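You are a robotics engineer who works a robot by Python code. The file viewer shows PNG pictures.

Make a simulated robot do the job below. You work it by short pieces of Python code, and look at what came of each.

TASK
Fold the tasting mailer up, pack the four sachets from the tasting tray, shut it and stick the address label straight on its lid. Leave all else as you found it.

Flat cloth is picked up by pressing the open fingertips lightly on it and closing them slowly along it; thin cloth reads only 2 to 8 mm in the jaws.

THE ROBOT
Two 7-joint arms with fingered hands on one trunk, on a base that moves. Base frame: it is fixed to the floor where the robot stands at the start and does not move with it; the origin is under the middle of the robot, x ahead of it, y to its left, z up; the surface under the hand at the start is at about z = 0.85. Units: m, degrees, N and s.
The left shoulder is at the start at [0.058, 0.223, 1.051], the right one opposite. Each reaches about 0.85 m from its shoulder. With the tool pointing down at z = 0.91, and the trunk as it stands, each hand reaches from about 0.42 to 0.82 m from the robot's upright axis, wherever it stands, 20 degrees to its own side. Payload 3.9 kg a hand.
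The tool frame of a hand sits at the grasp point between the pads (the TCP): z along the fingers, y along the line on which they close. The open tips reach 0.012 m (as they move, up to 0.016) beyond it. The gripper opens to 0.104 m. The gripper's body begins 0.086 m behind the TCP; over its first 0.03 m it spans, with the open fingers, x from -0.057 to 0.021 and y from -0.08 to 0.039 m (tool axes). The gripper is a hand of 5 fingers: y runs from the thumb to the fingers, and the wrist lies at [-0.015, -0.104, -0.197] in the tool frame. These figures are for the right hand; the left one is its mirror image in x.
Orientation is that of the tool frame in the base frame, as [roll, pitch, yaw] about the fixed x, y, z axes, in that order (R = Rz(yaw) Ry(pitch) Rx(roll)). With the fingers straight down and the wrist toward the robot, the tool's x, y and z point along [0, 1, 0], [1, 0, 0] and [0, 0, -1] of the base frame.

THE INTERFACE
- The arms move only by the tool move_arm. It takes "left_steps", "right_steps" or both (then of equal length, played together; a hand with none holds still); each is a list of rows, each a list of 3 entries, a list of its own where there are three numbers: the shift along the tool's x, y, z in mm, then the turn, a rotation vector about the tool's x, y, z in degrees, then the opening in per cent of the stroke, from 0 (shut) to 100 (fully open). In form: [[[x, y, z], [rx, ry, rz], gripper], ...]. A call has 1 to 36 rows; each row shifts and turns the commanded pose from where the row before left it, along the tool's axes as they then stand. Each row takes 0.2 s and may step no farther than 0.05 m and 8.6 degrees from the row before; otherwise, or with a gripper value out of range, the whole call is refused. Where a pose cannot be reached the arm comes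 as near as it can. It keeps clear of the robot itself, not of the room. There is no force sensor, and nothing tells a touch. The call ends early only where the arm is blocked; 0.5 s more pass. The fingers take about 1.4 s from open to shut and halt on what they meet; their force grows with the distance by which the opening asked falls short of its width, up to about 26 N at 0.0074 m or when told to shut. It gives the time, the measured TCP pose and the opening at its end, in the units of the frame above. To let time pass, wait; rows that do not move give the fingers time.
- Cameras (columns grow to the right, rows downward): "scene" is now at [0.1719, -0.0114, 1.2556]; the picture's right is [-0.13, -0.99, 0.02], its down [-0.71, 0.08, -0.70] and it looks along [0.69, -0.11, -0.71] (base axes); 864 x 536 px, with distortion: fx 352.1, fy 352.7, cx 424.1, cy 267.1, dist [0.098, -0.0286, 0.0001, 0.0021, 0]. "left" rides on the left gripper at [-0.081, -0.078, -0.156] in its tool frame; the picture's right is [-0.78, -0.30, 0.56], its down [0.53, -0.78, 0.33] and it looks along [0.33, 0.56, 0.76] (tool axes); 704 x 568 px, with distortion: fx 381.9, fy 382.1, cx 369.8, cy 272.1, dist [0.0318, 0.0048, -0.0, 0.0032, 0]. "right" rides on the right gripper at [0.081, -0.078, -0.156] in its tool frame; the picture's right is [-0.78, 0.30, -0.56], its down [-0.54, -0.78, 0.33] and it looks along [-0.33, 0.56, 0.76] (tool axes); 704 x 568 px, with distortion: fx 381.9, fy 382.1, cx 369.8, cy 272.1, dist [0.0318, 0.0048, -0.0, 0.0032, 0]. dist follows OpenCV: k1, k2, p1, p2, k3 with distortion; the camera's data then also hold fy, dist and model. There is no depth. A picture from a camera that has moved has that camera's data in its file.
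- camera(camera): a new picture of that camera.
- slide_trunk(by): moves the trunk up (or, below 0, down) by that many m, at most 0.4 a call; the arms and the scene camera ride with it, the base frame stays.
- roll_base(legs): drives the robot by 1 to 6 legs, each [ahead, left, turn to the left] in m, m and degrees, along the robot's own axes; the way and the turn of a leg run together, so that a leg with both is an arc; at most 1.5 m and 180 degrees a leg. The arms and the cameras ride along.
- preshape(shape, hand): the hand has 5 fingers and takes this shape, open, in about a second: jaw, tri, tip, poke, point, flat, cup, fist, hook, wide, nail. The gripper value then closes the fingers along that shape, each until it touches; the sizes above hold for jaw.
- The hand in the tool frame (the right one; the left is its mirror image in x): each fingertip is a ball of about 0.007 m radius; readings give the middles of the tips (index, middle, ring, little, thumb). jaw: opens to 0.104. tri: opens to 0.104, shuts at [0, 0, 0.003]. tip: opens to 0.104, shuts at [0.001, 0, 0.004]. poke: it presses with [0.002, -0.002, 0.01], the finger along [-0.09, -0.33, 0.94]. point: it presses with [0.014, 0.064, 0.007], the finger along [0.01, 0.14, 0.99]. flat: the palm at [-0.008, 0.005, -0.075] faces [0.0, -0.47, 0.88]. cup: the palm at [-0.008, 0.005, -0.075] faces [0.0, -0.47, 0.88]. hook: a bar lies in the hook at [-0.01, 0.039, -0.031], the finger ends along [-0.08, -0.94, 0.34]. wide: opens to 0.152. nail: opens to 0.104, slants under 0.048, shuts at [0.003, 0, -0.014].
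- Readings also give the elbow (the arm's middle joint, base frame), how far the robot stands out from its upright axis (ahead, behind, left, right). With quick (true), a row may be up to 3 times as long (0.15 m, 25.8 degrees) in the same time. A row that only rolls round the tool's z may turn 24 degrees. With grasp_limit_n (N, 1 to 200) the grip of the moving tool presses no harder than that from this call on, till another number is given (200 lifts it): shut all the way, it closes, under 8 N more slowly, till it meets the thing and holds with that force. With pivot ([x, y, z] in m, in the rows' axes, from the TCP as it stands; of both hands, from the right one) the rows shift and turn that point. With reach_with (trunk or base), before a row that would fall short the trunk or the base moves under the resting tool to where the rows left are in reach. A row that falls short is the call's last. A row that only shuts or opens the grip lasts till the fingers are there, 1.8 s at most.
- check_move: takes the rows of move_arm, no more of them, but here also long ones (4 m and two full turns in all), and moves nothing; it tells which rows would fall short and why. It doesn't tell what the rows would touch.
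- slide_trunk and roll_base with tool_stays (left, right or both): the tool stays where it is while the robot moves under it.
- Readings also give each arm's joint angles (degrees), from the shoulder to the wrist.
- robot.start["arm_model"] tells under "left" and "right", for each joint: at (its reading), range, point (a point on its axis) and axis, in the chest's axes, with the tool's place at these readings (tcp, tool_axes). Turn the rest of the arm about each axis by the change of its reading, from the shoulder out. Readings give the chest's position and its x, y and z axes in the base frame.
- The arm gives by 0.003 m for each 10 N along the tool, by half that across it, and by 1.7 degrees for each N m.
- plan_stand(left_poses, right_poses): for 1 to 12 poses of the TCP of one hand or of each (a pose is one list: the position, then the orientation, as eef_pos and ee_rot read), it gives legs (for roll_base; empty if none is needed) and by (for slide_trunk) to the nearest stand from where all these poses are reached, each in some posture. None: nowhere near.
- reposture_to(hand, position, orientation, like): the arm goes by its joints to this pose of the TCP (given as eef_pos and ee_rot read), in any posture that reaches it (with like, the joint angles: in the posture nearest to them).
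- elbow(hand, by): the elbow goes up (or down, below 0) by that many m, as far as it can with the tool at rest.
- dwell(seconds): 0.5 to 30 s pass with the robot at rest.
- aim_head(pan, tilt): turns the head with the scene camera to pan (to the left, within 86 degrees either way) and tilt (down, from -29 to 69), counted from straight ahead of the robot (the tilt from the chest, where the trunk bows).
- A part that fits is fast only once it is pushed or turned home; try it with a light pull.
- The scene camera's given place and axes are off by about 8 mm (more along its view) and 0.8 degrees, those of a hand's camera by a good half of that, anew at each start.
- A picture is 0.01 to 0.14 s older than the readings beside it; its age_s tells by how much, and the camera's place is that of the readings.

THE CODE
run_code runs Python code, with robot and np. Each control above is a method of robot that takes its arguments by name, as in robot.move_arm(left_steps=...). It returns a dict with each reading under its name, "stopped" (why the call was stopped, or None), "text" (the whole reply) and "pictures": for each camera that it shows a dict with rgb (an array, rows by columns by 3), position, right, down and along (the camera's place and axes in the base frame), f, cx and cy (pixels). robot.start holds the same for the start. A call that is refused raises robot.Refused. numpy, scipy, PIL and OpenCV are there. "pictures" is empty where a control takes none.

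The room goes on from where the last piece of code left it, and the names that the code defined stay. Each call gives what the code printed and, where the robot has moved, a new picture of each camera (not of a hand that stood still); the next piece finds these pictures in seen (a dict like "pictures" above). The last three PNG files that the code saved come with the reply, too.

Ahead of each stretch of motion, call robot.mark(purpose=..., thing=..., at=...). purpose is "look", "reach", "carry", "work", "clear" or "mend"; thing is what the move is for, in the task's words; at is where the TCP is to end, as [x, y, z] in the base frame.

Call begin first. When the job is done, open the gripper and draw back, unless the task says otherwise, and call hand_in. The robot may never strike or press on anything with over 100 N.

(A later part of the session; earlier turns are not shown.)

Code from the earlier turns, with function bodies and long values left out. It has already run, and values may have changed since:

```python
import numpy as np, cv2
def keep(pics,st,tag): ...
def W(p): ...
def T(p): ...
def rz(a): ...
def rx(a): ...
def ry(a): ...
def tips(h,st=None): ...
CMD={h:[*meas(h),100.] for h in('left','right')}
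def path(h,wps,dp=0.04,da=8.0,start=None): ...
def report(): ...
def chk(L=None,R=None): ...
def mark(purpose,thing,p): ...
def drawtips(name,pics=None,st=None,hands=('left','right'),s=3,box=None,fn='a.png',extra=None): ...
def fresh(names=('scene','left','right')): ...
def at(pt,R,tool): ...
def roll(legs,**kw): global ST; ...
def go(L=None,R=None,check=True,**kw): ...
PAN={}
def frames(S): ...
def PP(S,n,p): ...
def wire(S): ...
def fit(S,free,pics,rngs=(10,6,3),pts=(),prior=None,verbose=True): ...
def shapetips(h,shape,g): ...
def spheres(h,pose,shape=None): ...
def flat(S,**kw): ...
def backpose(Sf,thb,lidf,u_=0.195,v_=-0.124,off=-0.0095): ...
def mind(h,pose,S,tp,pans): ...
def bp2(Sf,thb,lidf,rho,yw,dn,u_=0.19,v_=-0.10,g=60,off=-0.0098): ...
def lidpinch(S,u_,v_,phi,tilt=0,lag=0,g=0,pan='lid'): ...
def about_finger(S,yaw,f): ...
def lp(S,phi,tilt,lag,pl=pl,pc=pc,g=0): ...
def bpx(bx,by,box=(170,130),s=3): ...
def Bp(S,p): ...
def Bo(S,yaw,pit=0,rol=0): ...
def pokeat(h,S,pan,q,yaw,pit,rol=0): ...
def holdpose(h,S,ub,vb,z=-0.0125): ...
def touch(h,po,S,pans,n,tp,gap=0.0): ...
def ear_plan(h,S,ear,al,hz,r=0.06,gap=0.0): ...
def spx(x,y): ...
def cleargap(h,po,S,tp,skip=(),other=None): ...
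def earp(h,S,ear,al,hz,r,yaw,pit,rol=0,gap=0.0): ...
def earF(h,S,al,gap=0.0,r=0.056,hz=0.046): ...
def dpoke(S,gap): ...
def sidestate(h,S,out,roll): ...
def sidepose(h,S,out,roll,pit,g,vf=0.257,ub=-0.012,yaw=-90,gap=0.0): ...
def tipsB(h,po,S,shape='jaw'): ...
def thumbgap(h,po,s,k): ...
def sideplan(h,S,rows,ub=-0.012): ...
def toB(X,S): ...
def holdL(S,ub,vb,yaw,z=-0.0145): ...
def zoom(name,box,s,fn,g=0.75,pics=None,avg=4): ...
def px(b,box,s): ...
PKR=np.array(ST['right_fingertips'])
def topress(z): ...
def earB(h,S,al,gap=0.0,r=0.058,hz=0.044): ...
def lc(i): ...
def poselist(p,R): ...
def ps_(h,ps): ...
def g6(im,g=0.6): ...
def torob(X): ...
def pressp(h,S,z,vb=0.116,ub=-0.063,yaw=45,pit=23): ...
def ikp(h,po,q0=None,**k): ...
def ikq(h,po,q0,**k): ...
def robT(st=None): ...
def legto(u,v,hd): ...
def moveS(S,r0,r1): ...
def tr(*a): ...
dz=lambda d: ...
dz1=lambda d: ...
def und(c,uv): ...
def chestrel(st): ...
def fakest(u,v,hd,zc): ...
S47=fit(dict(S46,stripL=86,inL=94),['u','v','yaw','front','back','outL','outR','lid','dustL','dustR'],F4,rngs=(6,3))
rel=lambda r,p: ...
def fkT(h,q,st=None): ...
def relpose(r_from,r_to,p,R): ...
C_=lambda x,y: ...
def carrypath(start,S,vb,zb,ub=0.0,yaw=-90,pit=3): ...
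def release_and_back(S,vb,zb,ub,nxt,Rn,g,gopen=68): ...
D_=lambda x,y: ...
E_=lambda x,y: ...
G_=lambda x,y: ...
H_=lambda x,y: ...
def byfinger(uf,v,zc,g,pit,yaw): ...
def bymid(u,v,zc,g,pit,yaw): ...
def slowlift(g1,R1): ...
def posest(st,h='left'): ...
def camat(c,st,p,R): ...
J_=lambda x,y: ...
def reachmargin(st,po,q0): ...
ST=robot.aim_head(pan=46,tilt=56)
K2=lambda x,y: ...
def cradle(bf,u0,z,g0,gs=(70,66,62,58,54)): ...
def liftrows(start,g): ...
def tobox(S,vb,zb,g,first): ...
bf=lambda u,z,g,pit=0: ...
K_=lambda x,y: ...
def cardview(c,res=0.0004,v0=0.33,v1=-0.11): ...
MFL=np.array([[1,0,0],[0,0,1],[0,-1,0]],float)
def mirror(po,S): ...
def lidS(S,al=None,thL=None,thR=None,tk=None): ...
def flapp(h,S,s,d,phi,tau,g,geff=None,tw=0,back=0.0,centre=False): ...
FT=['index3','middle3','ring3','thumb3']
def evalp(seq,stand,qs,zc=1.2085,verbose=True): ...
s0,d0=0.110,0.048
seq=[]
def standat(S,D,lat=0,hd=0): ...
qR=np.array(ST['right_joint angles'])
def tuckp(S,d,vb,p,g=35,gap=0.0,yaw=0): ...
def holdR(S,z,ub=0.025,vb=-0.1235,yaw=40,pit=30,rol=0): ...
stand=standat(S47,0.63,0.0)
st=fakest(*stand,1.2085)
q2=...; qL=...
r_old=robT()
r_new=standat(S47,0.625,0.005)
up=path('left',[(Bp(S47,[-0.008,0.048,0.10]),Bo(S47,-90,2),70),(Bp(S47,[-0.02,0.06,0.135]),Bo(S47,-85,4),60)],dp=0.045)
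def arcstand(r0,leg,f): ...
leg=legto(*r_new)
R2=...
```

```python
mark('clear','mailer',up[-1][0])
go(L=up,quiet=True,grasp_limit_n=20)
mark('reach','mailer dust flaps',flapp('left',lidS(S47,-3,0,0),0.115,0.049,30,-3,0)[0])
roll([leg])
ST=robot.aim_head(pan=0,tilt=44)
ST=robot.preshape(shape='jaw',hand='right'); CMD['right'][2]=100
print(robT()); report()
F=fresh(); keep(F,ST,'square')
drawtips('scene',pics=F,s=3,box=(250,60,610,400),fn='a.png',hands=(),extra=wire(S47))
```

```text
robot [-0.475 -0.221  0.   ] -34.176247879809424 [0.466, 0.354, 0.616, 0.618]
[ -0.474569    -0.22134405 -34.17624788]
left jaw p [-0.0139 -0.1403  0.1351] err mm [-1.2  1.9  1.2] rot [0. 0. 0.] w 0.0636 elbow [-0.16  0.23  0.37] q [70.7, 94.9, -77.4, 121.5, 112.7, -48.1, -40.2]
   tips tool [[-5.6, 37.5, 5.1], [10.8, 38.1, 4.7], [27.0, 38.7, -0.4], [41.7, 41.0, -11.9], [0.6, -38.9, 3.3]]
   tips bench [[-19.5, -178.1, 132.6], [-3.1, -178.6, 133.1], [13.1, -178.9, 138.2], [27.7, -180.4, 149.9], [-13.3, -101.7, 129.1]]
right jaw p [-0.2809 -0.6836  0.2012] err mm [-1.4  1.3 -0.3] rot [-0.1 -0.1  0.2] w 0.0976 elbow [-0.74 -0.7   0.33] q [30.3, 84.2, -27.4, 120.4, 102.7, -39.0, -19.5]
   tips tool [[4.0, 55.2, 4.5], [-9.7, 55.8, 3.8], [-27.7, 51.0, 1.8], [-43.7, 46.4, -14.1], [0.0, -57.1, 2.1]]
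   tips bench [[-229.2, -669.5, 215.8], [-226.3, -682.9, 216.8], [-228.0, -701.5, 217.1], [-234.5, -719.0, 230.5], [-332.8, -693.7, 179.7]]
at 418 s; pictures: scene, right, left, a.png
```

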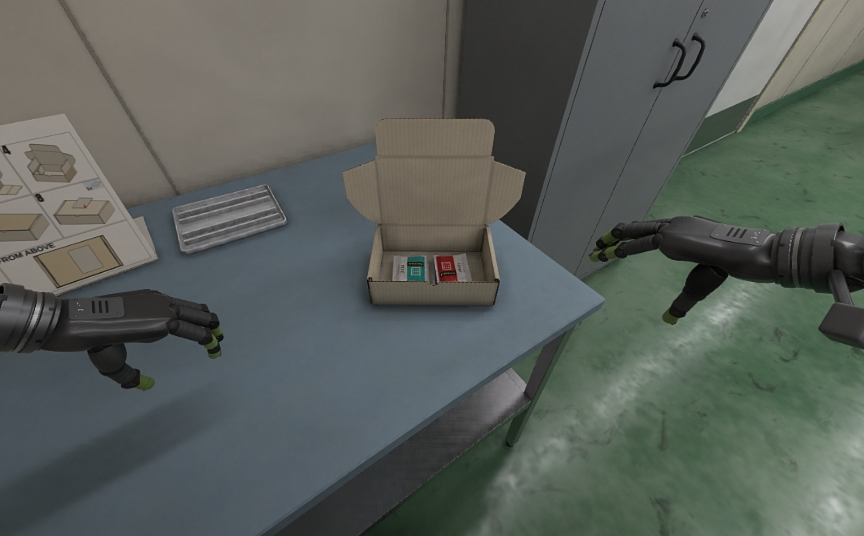

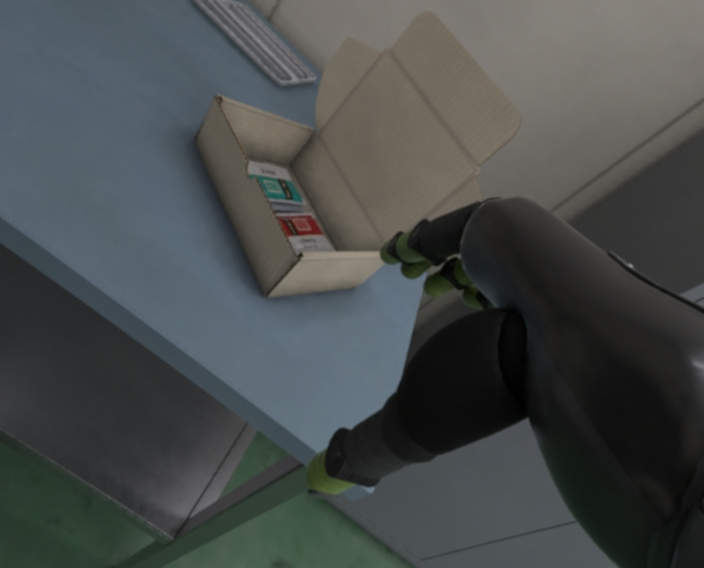

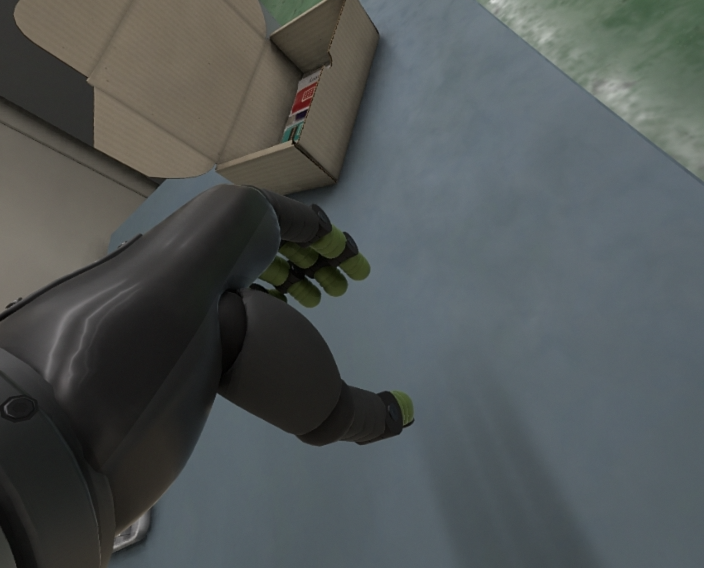

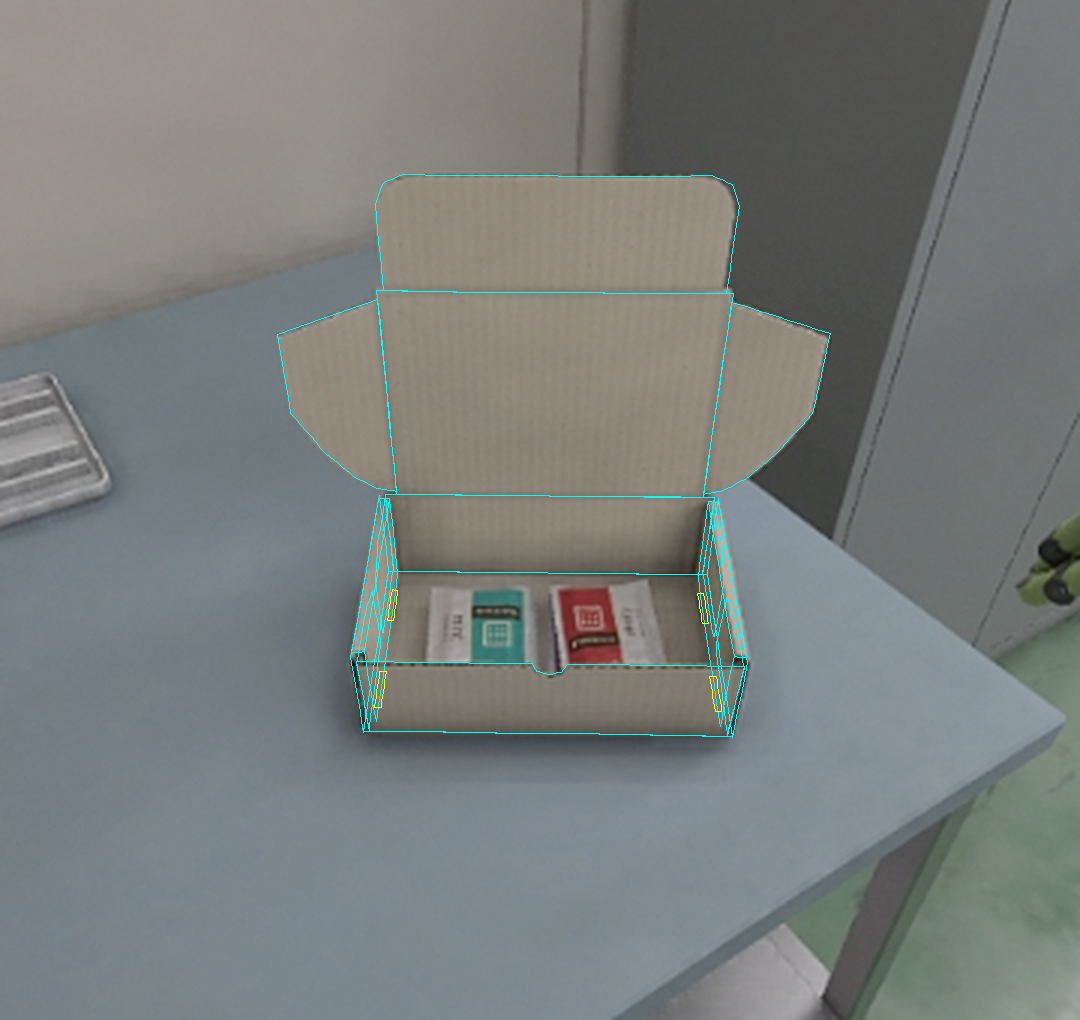

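```python
S48=fit(S47,['u','v','yaw','front','back','lid','tuck','dustL','dustR'],F,rngs=(5,3))
zoom('scene',(355,205,515,315),8,'a.png',avg=6)
drawtips('right',pics=F,s=3,box=(170,0,540,320),fn='b.png',hands=(),extra=wire(S48))
drawtips('left',pics=F,s=3,box=(0,0,400,220),fn='c.png',hands=(),extra=wire(S48))
```

```text
([('scene', 394, 0.38), ('left', 240, 0.47), ('right', 371, 0.32)], [])
{'u': (0.0322, 0.2), 'v': (-0.5787, 0.2), 'yaw': (-34.3, 0.1), 'front': (86.5, 0.4), 'back': (90.0, 1.1), 'lid': (-5.9, 1.6), 'tuck': (6.7, 2.2), 'dustL': (1.7, 1.7), 'dustR': (-12.5, 2.4)}
at 418 s; pictures: a.png, b.png, c.png
```

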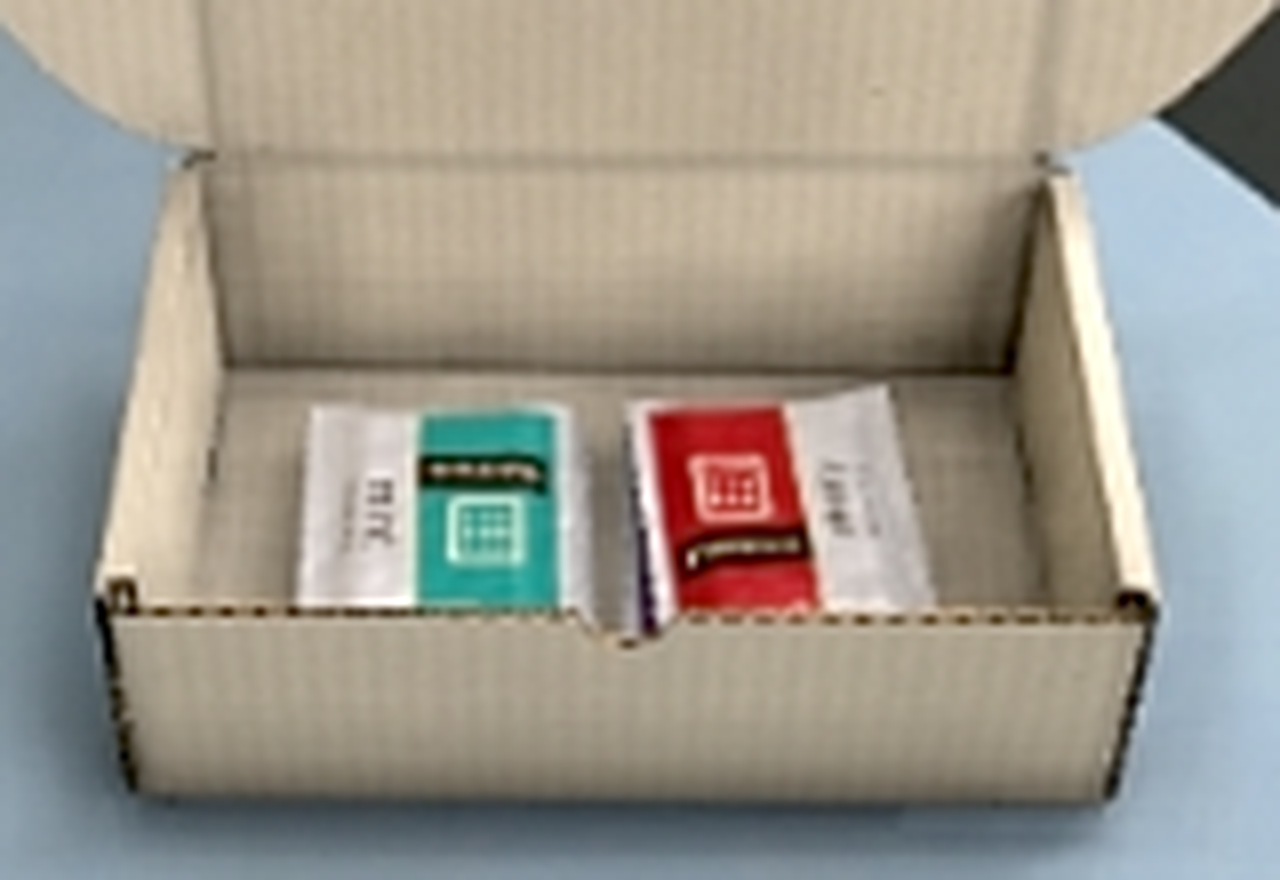

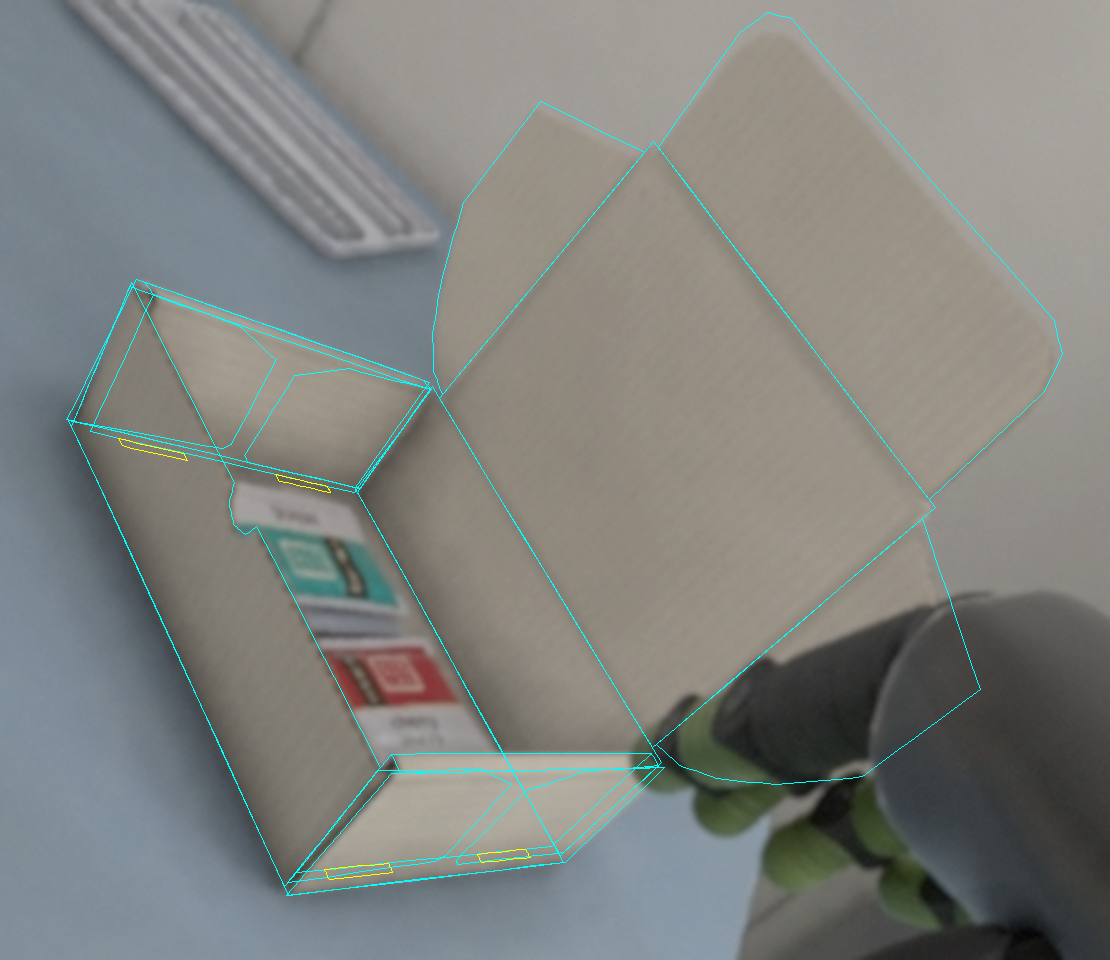

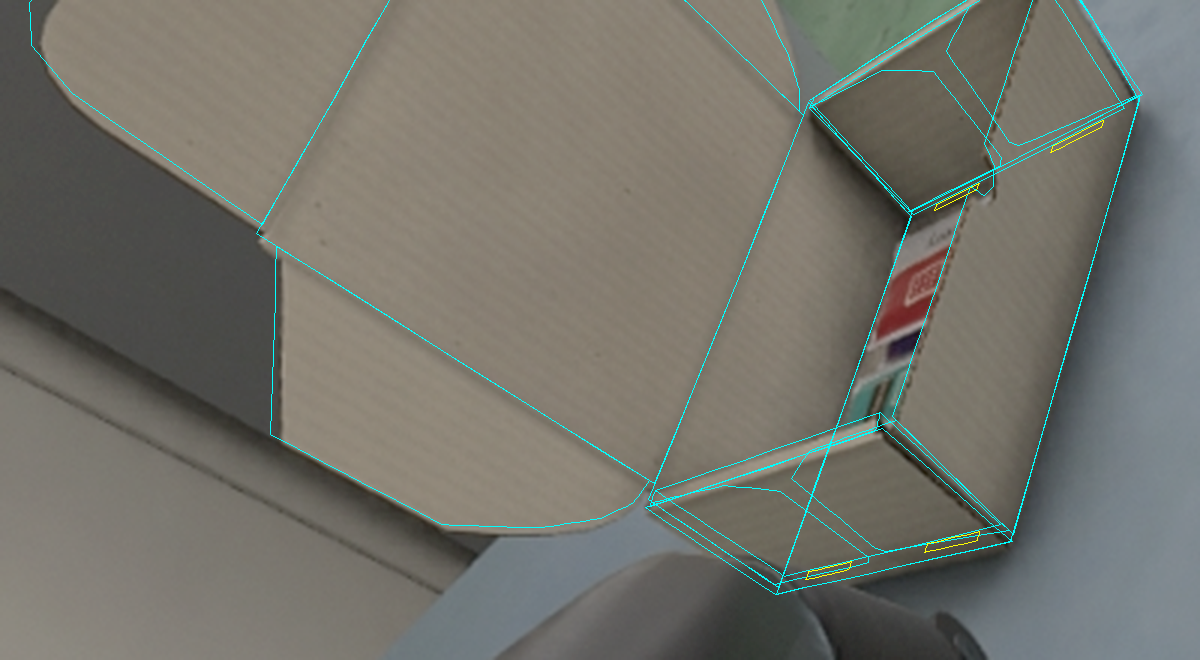

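```python
S48=dict(S47,u=S48['u'],v=S48['v'],yaw=-34.5,back=88.5,lid=-2.3,dustL=0,dustR=-2)
s0,d0=0.115,0.049
def pad(a,b):
    n=max(len(a),len(b)); return a+[a[-1]]*(n-len(a)),b+[b[-1]]*(n-len(b))
def same(h1,w1,h2,w2,dp=0.045,s1=None,s2=None):
    # play two waypoint lists segment by segment with equal row counts
    A=[];B=[]; c1=CMD[h1] if s1 is None else s1; c2=CMD[h2] if s2 is None else s2
    for a,b in zip(w1,w2):
        n=max(len(path(h1,[a],dp=dp,start=c1)),len(path(h2,[b],dp=dp,start=c2)))
        A+=path(h1,[(a[0],a[1],a[2],n)],dp=dp,start=c1); B+=path(h2,[(b[0],b[1],b[2],n)],dp=dp,start=c2); c1=A[-1]; c2=B[-1]
    return A,B
wl=[flapp('left',S48,s0,d0,30,-3,45,back=0.07,centre=True),flapp('left',S48,s0,d0,30,-3,45,back=0.035,centre=True)]
wr=[flapp('right',S48,s0,d0,30,-3,45,back=0.07,centre=True),flapp('right',S48,s0,d0,30,-3,45,back=0.035,centre=True)]
AL,AR=same('left',wl,'right',wr)
print(len(AL),[cleargap('left',r,S48,'jaw')[0] for r in AL],[cleargap('right',r,S48,'jaw')[0] for r in AR])
KEYS=[(-3.8,0,-3,-3,0,30,30),(-3.8,15,-5,-5,0,30,30),(-3.5,30,-4,-4,0,30,30),(-3,46,0,0,0,30,30),(-2,62,5,7,0,30,30),(-1,72,6,18,10,30,30),(0,82,7,30,15,30,30),(1,91,8,40,19,31,31),(2,98,8,48,19,32,32),(14,98,8,48,19,43,43),(30,98,8,48,19,58,58),(46,98,8,48,19,72,72)]
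def keypose(S0,k):
    al,th_,tR,tL,gL,phR,phL=k
    S=lidS(S0,al,th_,th_); rl=np.radians(max(tL-7,0))*0.007
    return S,flapp('left',S,s0-rl*0.5,d0-rl*0.87,phL,tL,gL),flapp('right',S,s0,d0,phR,tR,0)
seq=[keypose(S48,k) for k in KEYS]
BL,BR=same('left',[s[1] for s in seq],'right',[s[2] for s in seq],s1=AL[-1],s2=AR[-1])
print(len(BL))
chk(L=AL+BL,R=AR+BR)
evalp(seq[-4:],robT(),{'left':np.array([40, 10, -23, 95, 5, -70, 117.]),'right':np.array([40, 10, -23, 95, 5, -70, 117.])});
```

```text
12 [221, 201, 182, 169, 164, 147, 115, 86, 61, 45, 49, 25] [173, 169, 161, 139, 118, 97, 78, 59, 46, 42, 49, 25]
20
every row is in reach
left fingertips at the last pose, as now bent (base frame): [[0.471, -0.466, 0.973], [0.465, -0.461, 0.957], [0.461, -0.453, 0.944], [0.46, -0.437, 0.932], [0.399, -0.456, 0.998]]
right fingertips at the last pose, as now bent (base frame): [[0.217, -0.623, 0.971], [0.215, -0.616, 0.956], [0.213, -0.606, 0.942], [0.205, -0.585, 0.937], [0.308, -0.551, 0.985]]
al 2 th 98/98 tk 0
    l (6, 'thumb2|dustL') q[40, 10, -24, 98, 4, -72, 118] e0 m33 wr[-0.18, 0.16, 0.29] el[-0.39, 0.28, 0.12]
    r (1, 'thumb2|dustR') q[46, -7, -31, 81, -42, -95, 131] e0 m16 wr[-0.15, -0.01, 0.29] el[-0.36, -0.16, 0.14]
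    hh 48 wrist wrist
al 14 th 98/98 tk 0
    l (8, 'thumb2|dustL') q[34, 9, -22, 103, 2, -71, 118] e0 m32 wr[-0.2, 0.16, 0.27] el[-0.42, 0.28, 0.1]
    r (2, 'thumb2|dustR') q[41, -7, -30, 87, -45, -95, 131] e0 m16 wr[-0.18, -0.01, 0.27] el[-0.39, -0.16, 0.12]
    hh 54 wrist wrist
al 30 th 98/98 tk 0
    l (12, 'thumb2|dustL') q[27, 9, -20, 107, 1, -67, 118] e0 m32 wr[-0.23, 0.17, 0.24] el[-0.45, 0.28, 0.07]
    r (4, 'thumb2|dustR') q[34, -7, -30, 93, -46, -93, 132] e0 m16 wr[-0.2, -0.01, 0.25] el[-0.42, -0.17, 0.1]
    hh 66 wrist wrist
al 46 th 98/98 tk 0
    l (3, 'little3|stripL') q[20, 10, -19, 109, 1, -59, 117] e0 m33 wr[-0.24, 0.17, 0.2] el[-0.49, 0.28, 0.06]
    r (4, 'thumb2|dustR') q[27, -5, -31, 96, -48, -88, 136] e0 m18 wr[-0.23, -0.02, 0.21] el[-0.45, -0.18, 0.07]
    hh 79 wrist wrist
at 418 s; pictures: scene
```

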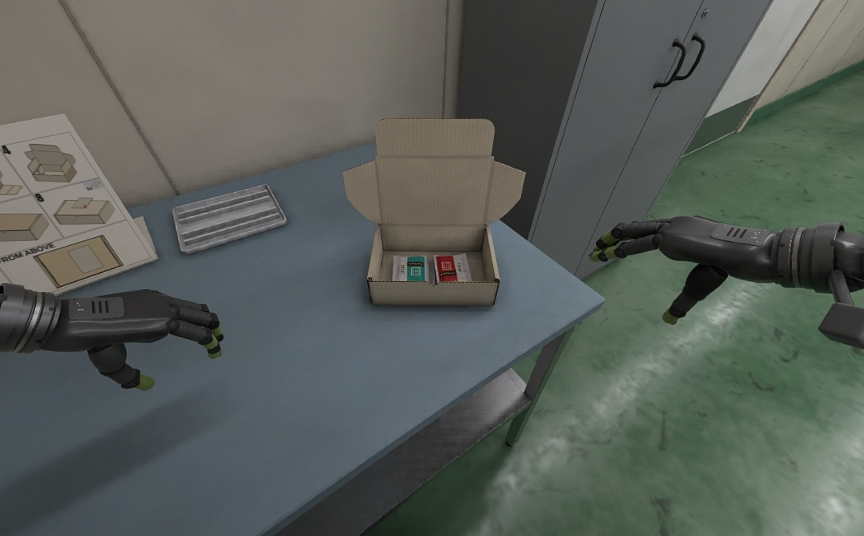

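```python
go(L=AL,R=AR,quiet=True); report()
F=fresh(); keep(F,ST,'preflap')
S49=fit(S48,['u','v','yaw','lid','dustL','dustR'],F,rngs=(8,4,3))
drawtips('left',pics=F,s=2,fn='a.png',hands=('left',),extra=wire(S49))
drawtips('right',pics=F,s=2,fn='b.png',hands=('right',),extra=wire(S49))
```

```text
left jaw p [ 0.2157 -0.469   0.2135] err mm [-0.1  1.6 -0.2] rot [0.1 0.1 0.1] w 0.0477 elbow [-0.01 -0.08  0.31] q [80.7, 32.0, -74.1, 41.0, 130.1, -46.0, 9.6]
   tips tool [[-6.1, 31.0, 4.0], [11.1, 29.7, 4.2], [27.3, 31.2, 0.4], [41.8, 33.1, -12.2], [0.1, -30.4, 2.9]]
   tips bench [[238.6, -491.0, 215.5], [241.5, -482.8, 200.6], [248.5, -473.7, 188.5], [259.5, -459.2, 182.2], [188.6, -454.9, 213.2]]
right jaw p [-0.0015 -0.7933  0.2109] err mm [-0.8 -2.9 -2.6] rot [-0.1  0.2 -0. ] w 0.0473 elbow [-0.42 -0.68  0.28] q [72.1, 25.1, -35.0, 34.1, 96.7, -60.6, 9.1]
   tips tool [[6.1, 29.4, 5.0], [-11.2, 31.0, 3.9], [-28.1, 31.3, 0.4], [-42.6, 33.5, -11.9], [0.5, -31.2, 2.3]]
   tips bench [[26.9, -804.3, 212.6], [22.2, -812.7, 198.0], [15.5, -821.9, 185.1], [6.8, -837.7, 178.6], [-25.7, -773.5, 211.4]]
([('scene', 408, 0.41), ('left', 208, 0.43), ('right', 260, 0.75)], [])
{'u': (0.0322, 0.2), 'v': (-0.5785, 0.2), 'yaw': (-34.2, 0.1), 'lid': (-1.9, 0.1), 'dustL': (-0.8, 0.6), 'dustR': (-1.4, 0.5)}
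at 422 s; pictures: scene, right, left, a.png, b.png
```

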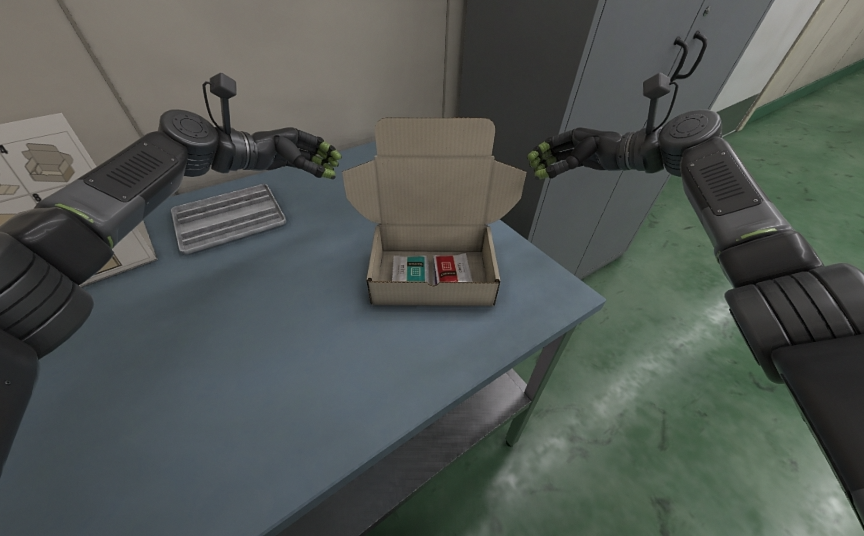

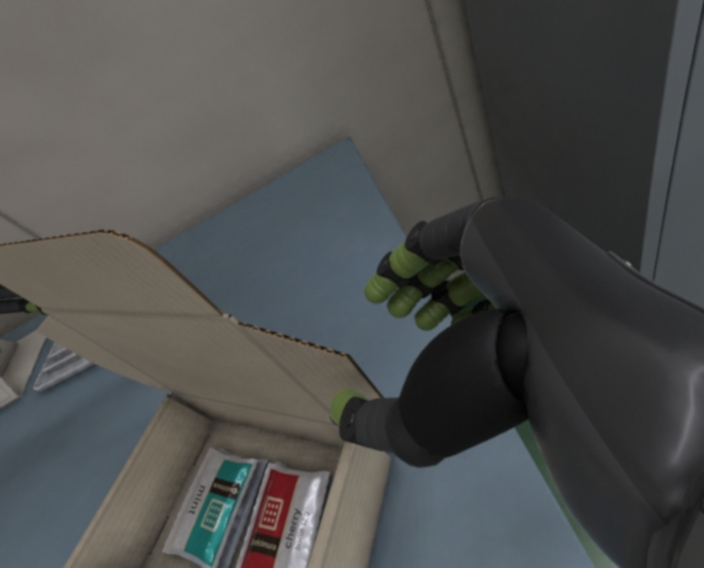

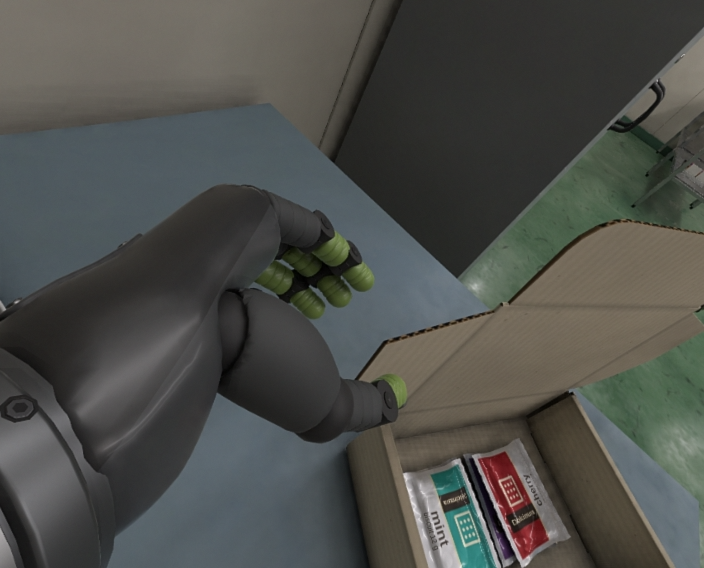

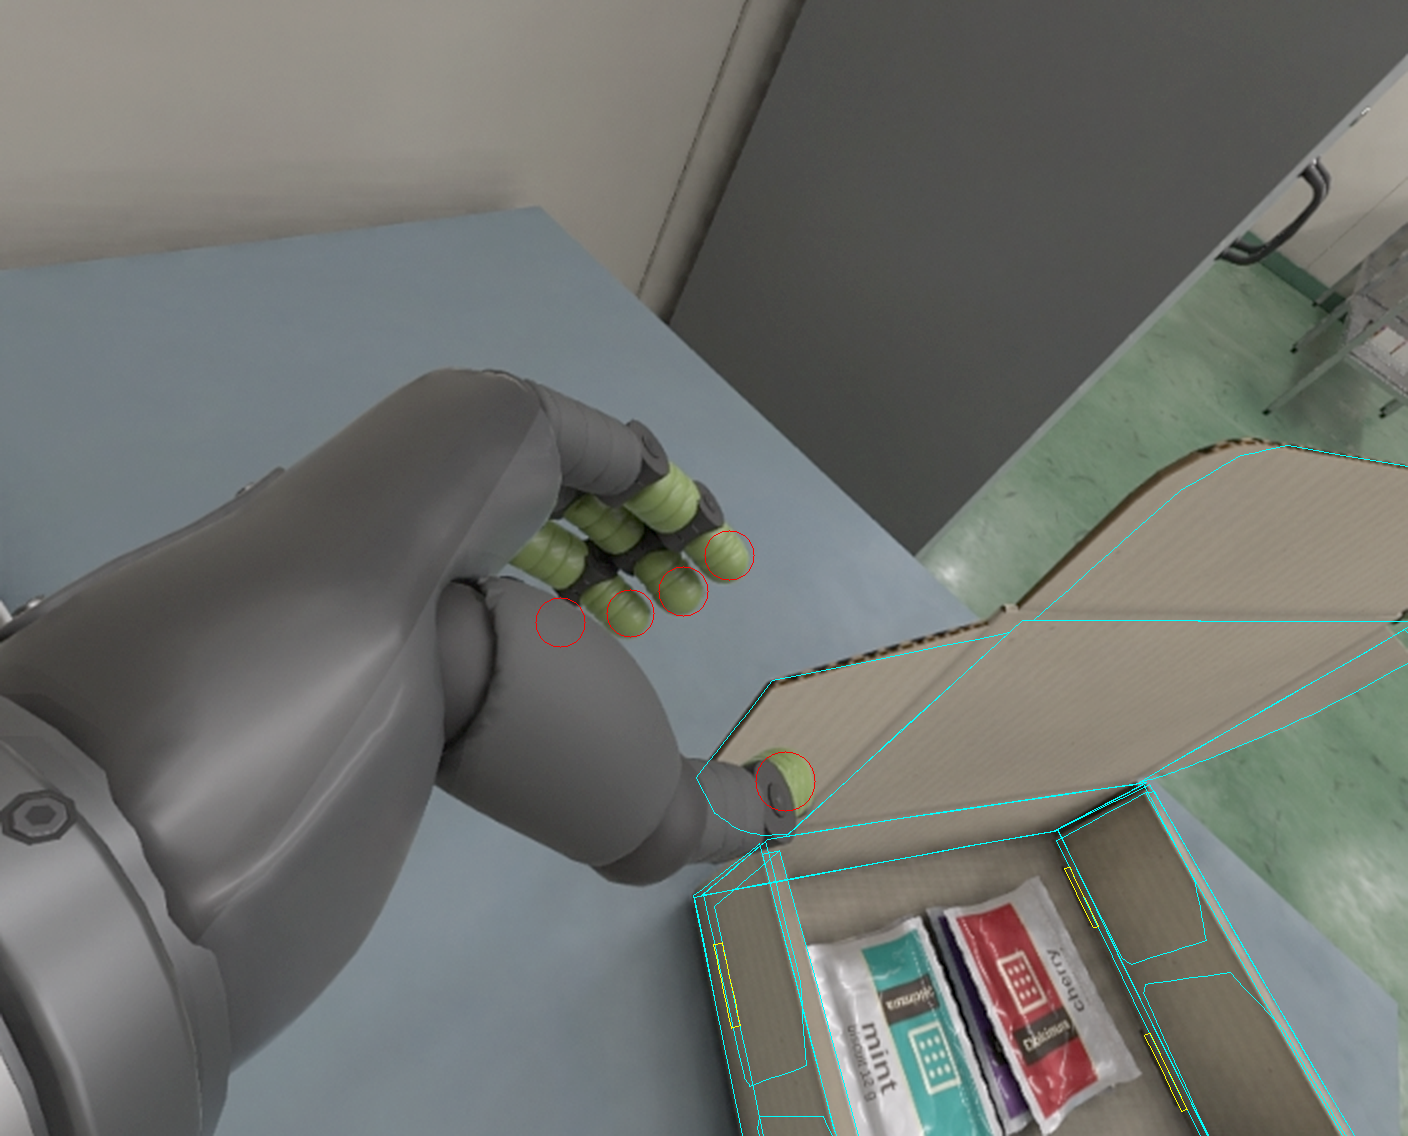

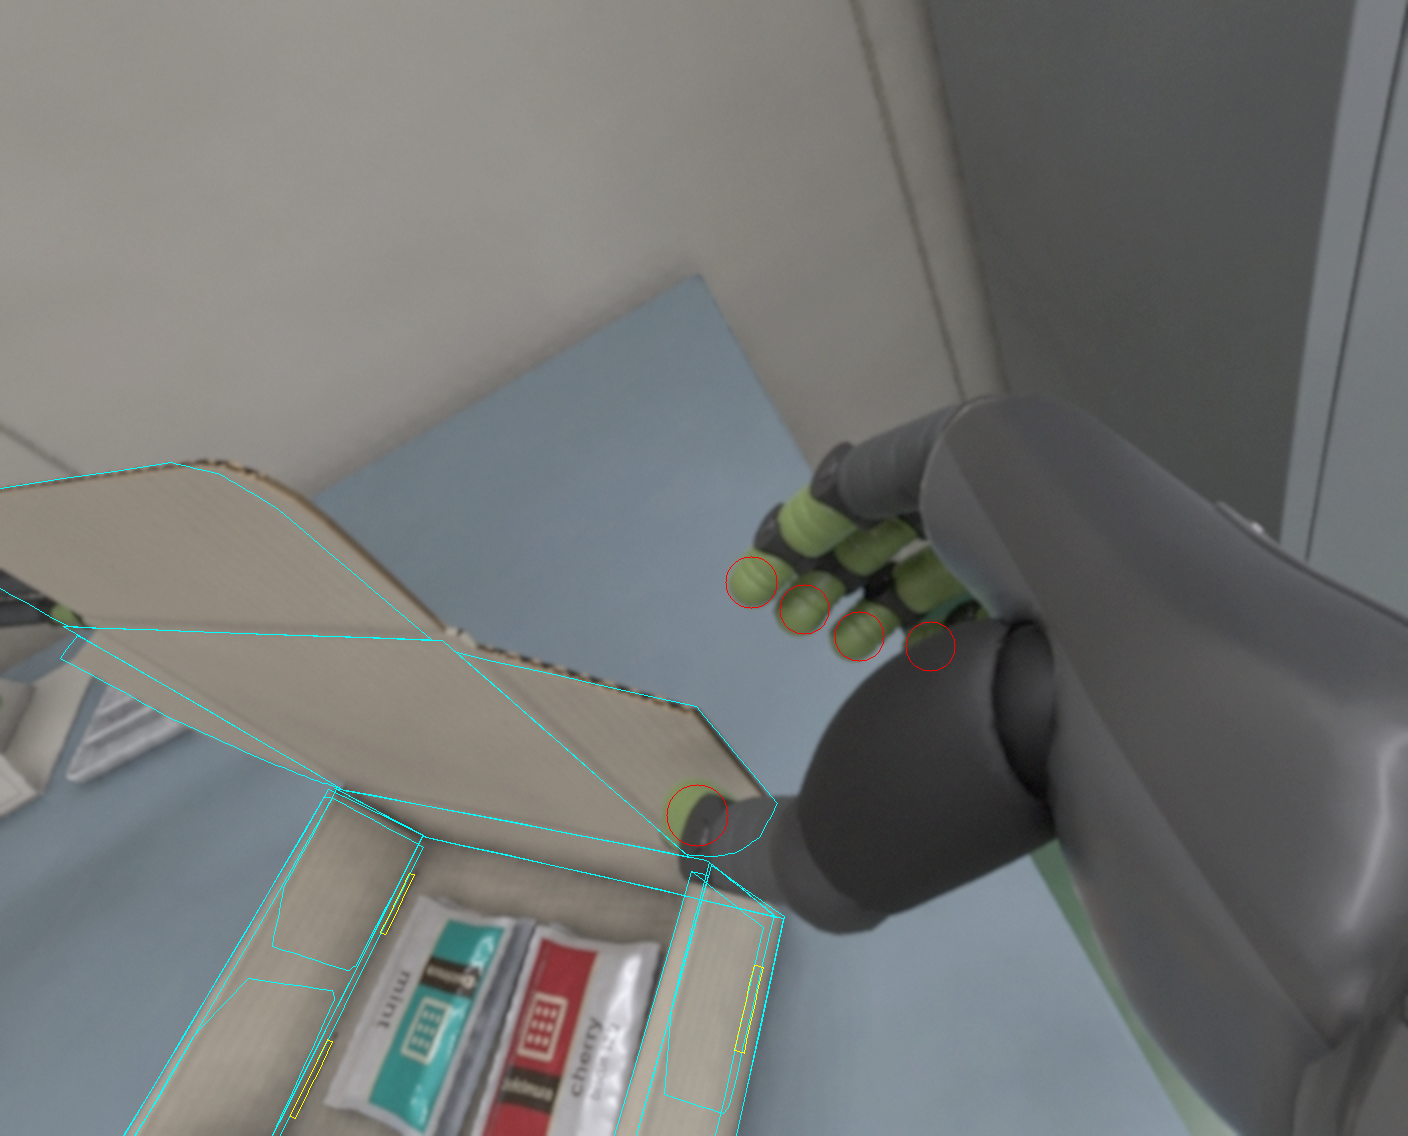

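```python
S49=dict(S49)
wl=[flapp('left',S49,s0,d0,30,-3,30,back=0.012,centre=True),flapp('left',S49,s0,d0,30,-3,22,centre=True),flapp('left',S49,s0,d0,30,-3,0)]
wr=[flapp('right',S49,s0,d0,30,-3,30,back=0.012,centre=True),flapp('right',S49,s0,d0,30,-3,22,centre=True),flapp('right',S49,s0,d0,30,-3,0)]
AL,AR=same('left',wl,'right',wr)
go(L=AL,R=AR,quiet=True,grasp_limit_n=20); report()
F=fresh(); keep(F,ST,'flapspinched')
S50=fit(S49,['u','v','yaw','lid','dustL','dustR'],F,rngs=(6,4,3))
drawtips('left',pics=F,s=2,fn='a.png',hands=('left',),extra=wire(S50))
drawtips('right',pics=F,s=2,fn='b.png',hands=('right',),extra=wire(S50))
def intoflap(h,S,st=None):
    pn='dustL' if h=='left' else 'dustR'; R_,t=frames(S)[pn]; q=(tips(h,st)-t)@R_
    return np.round(np.c_[q[:,0]-0.1545,abs(q[:,1])-0.112,q[:,2]]*1000,1).tolist()
print(intoflap('left',S50)); print(intoflap('right',S50))
```

```text
left jaw p [ 0.1988 -0.4929  0.1978] err mm [0.1 1.9 1.6] rot [0.1 0.3 0. ] w 0.0002 elbow [-0.02 -0.08  0.3 ] q [79.0, 30.8, -74.5, 44.3, 128.6, -41.9, 11.2]
   tips tool [[-7.8, 5.9, 4.0], [10.7, 4.0, 3.6], [26.6, 2.7, 1.2], [42.8, 2.2, -12.4], [-0.7, -6.9, 3.0]]
   tips bench [[199.9, -502.4, 202.3], [203.1, -492.9, 186.6], [207.1, -483.5, 174.2], [217.1, -466.3, 167.1], [191.4, -491.7, 197.1]]
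right jaw p [ 0.0153 -0.7666  0.1957] err mm [-0.8 -2.2 -0.5] rot [-0.   0.2 -0.3] w 0.0001 elbow [-0.42 -0.68  0.26] q [69.1, 25.0, -38.6, 40.3, 97.7, -55.4, 12.6]
   tips tool [[6.2, 5.3, 2.4], [-10.9, 3.9, 3.9], [-28.2, 1.5, 1.7], [-42.0, 2.8, -11.2], [0.0, -8.8, 1.7]]
   tips bench [[22.7, -765.5, 199.7], [17.0, -770.3, 184.2], [8.6, -777.3, 170.4], [-0.9, -792.7, 164.8], [8.9, -760.3, 195.1]]
([('scene', 409, 0.44), ('left', 194, 0.26), ('right', 250, 0.33)], [])
{'u': (0.029, 0.2), 'v': (-0.5772, 0.1), 'yaw': (-34.0, 0.1), 'lid': (-3.7, 0.2), 'dustL': (2.8, 0.8), 'dustR': (2.0, 0.7)}
[[125.8, 45.3, -9.0], [110.0, 55.0, -8.2], [97.4, 65.0, -7.8], [90.2, 84.9, -8.1], [119.5, 50.0, 3.4]]
[[123.3, 47.3, -9.0], [107.7, 54.5, -8.6], [93.6, 65.0, -7.2], [88.1, 83.0, -9.1], [117.4, 51.1, 4.7]]
at 425 s; pictures: scene, right, left, a.png, b.png
```

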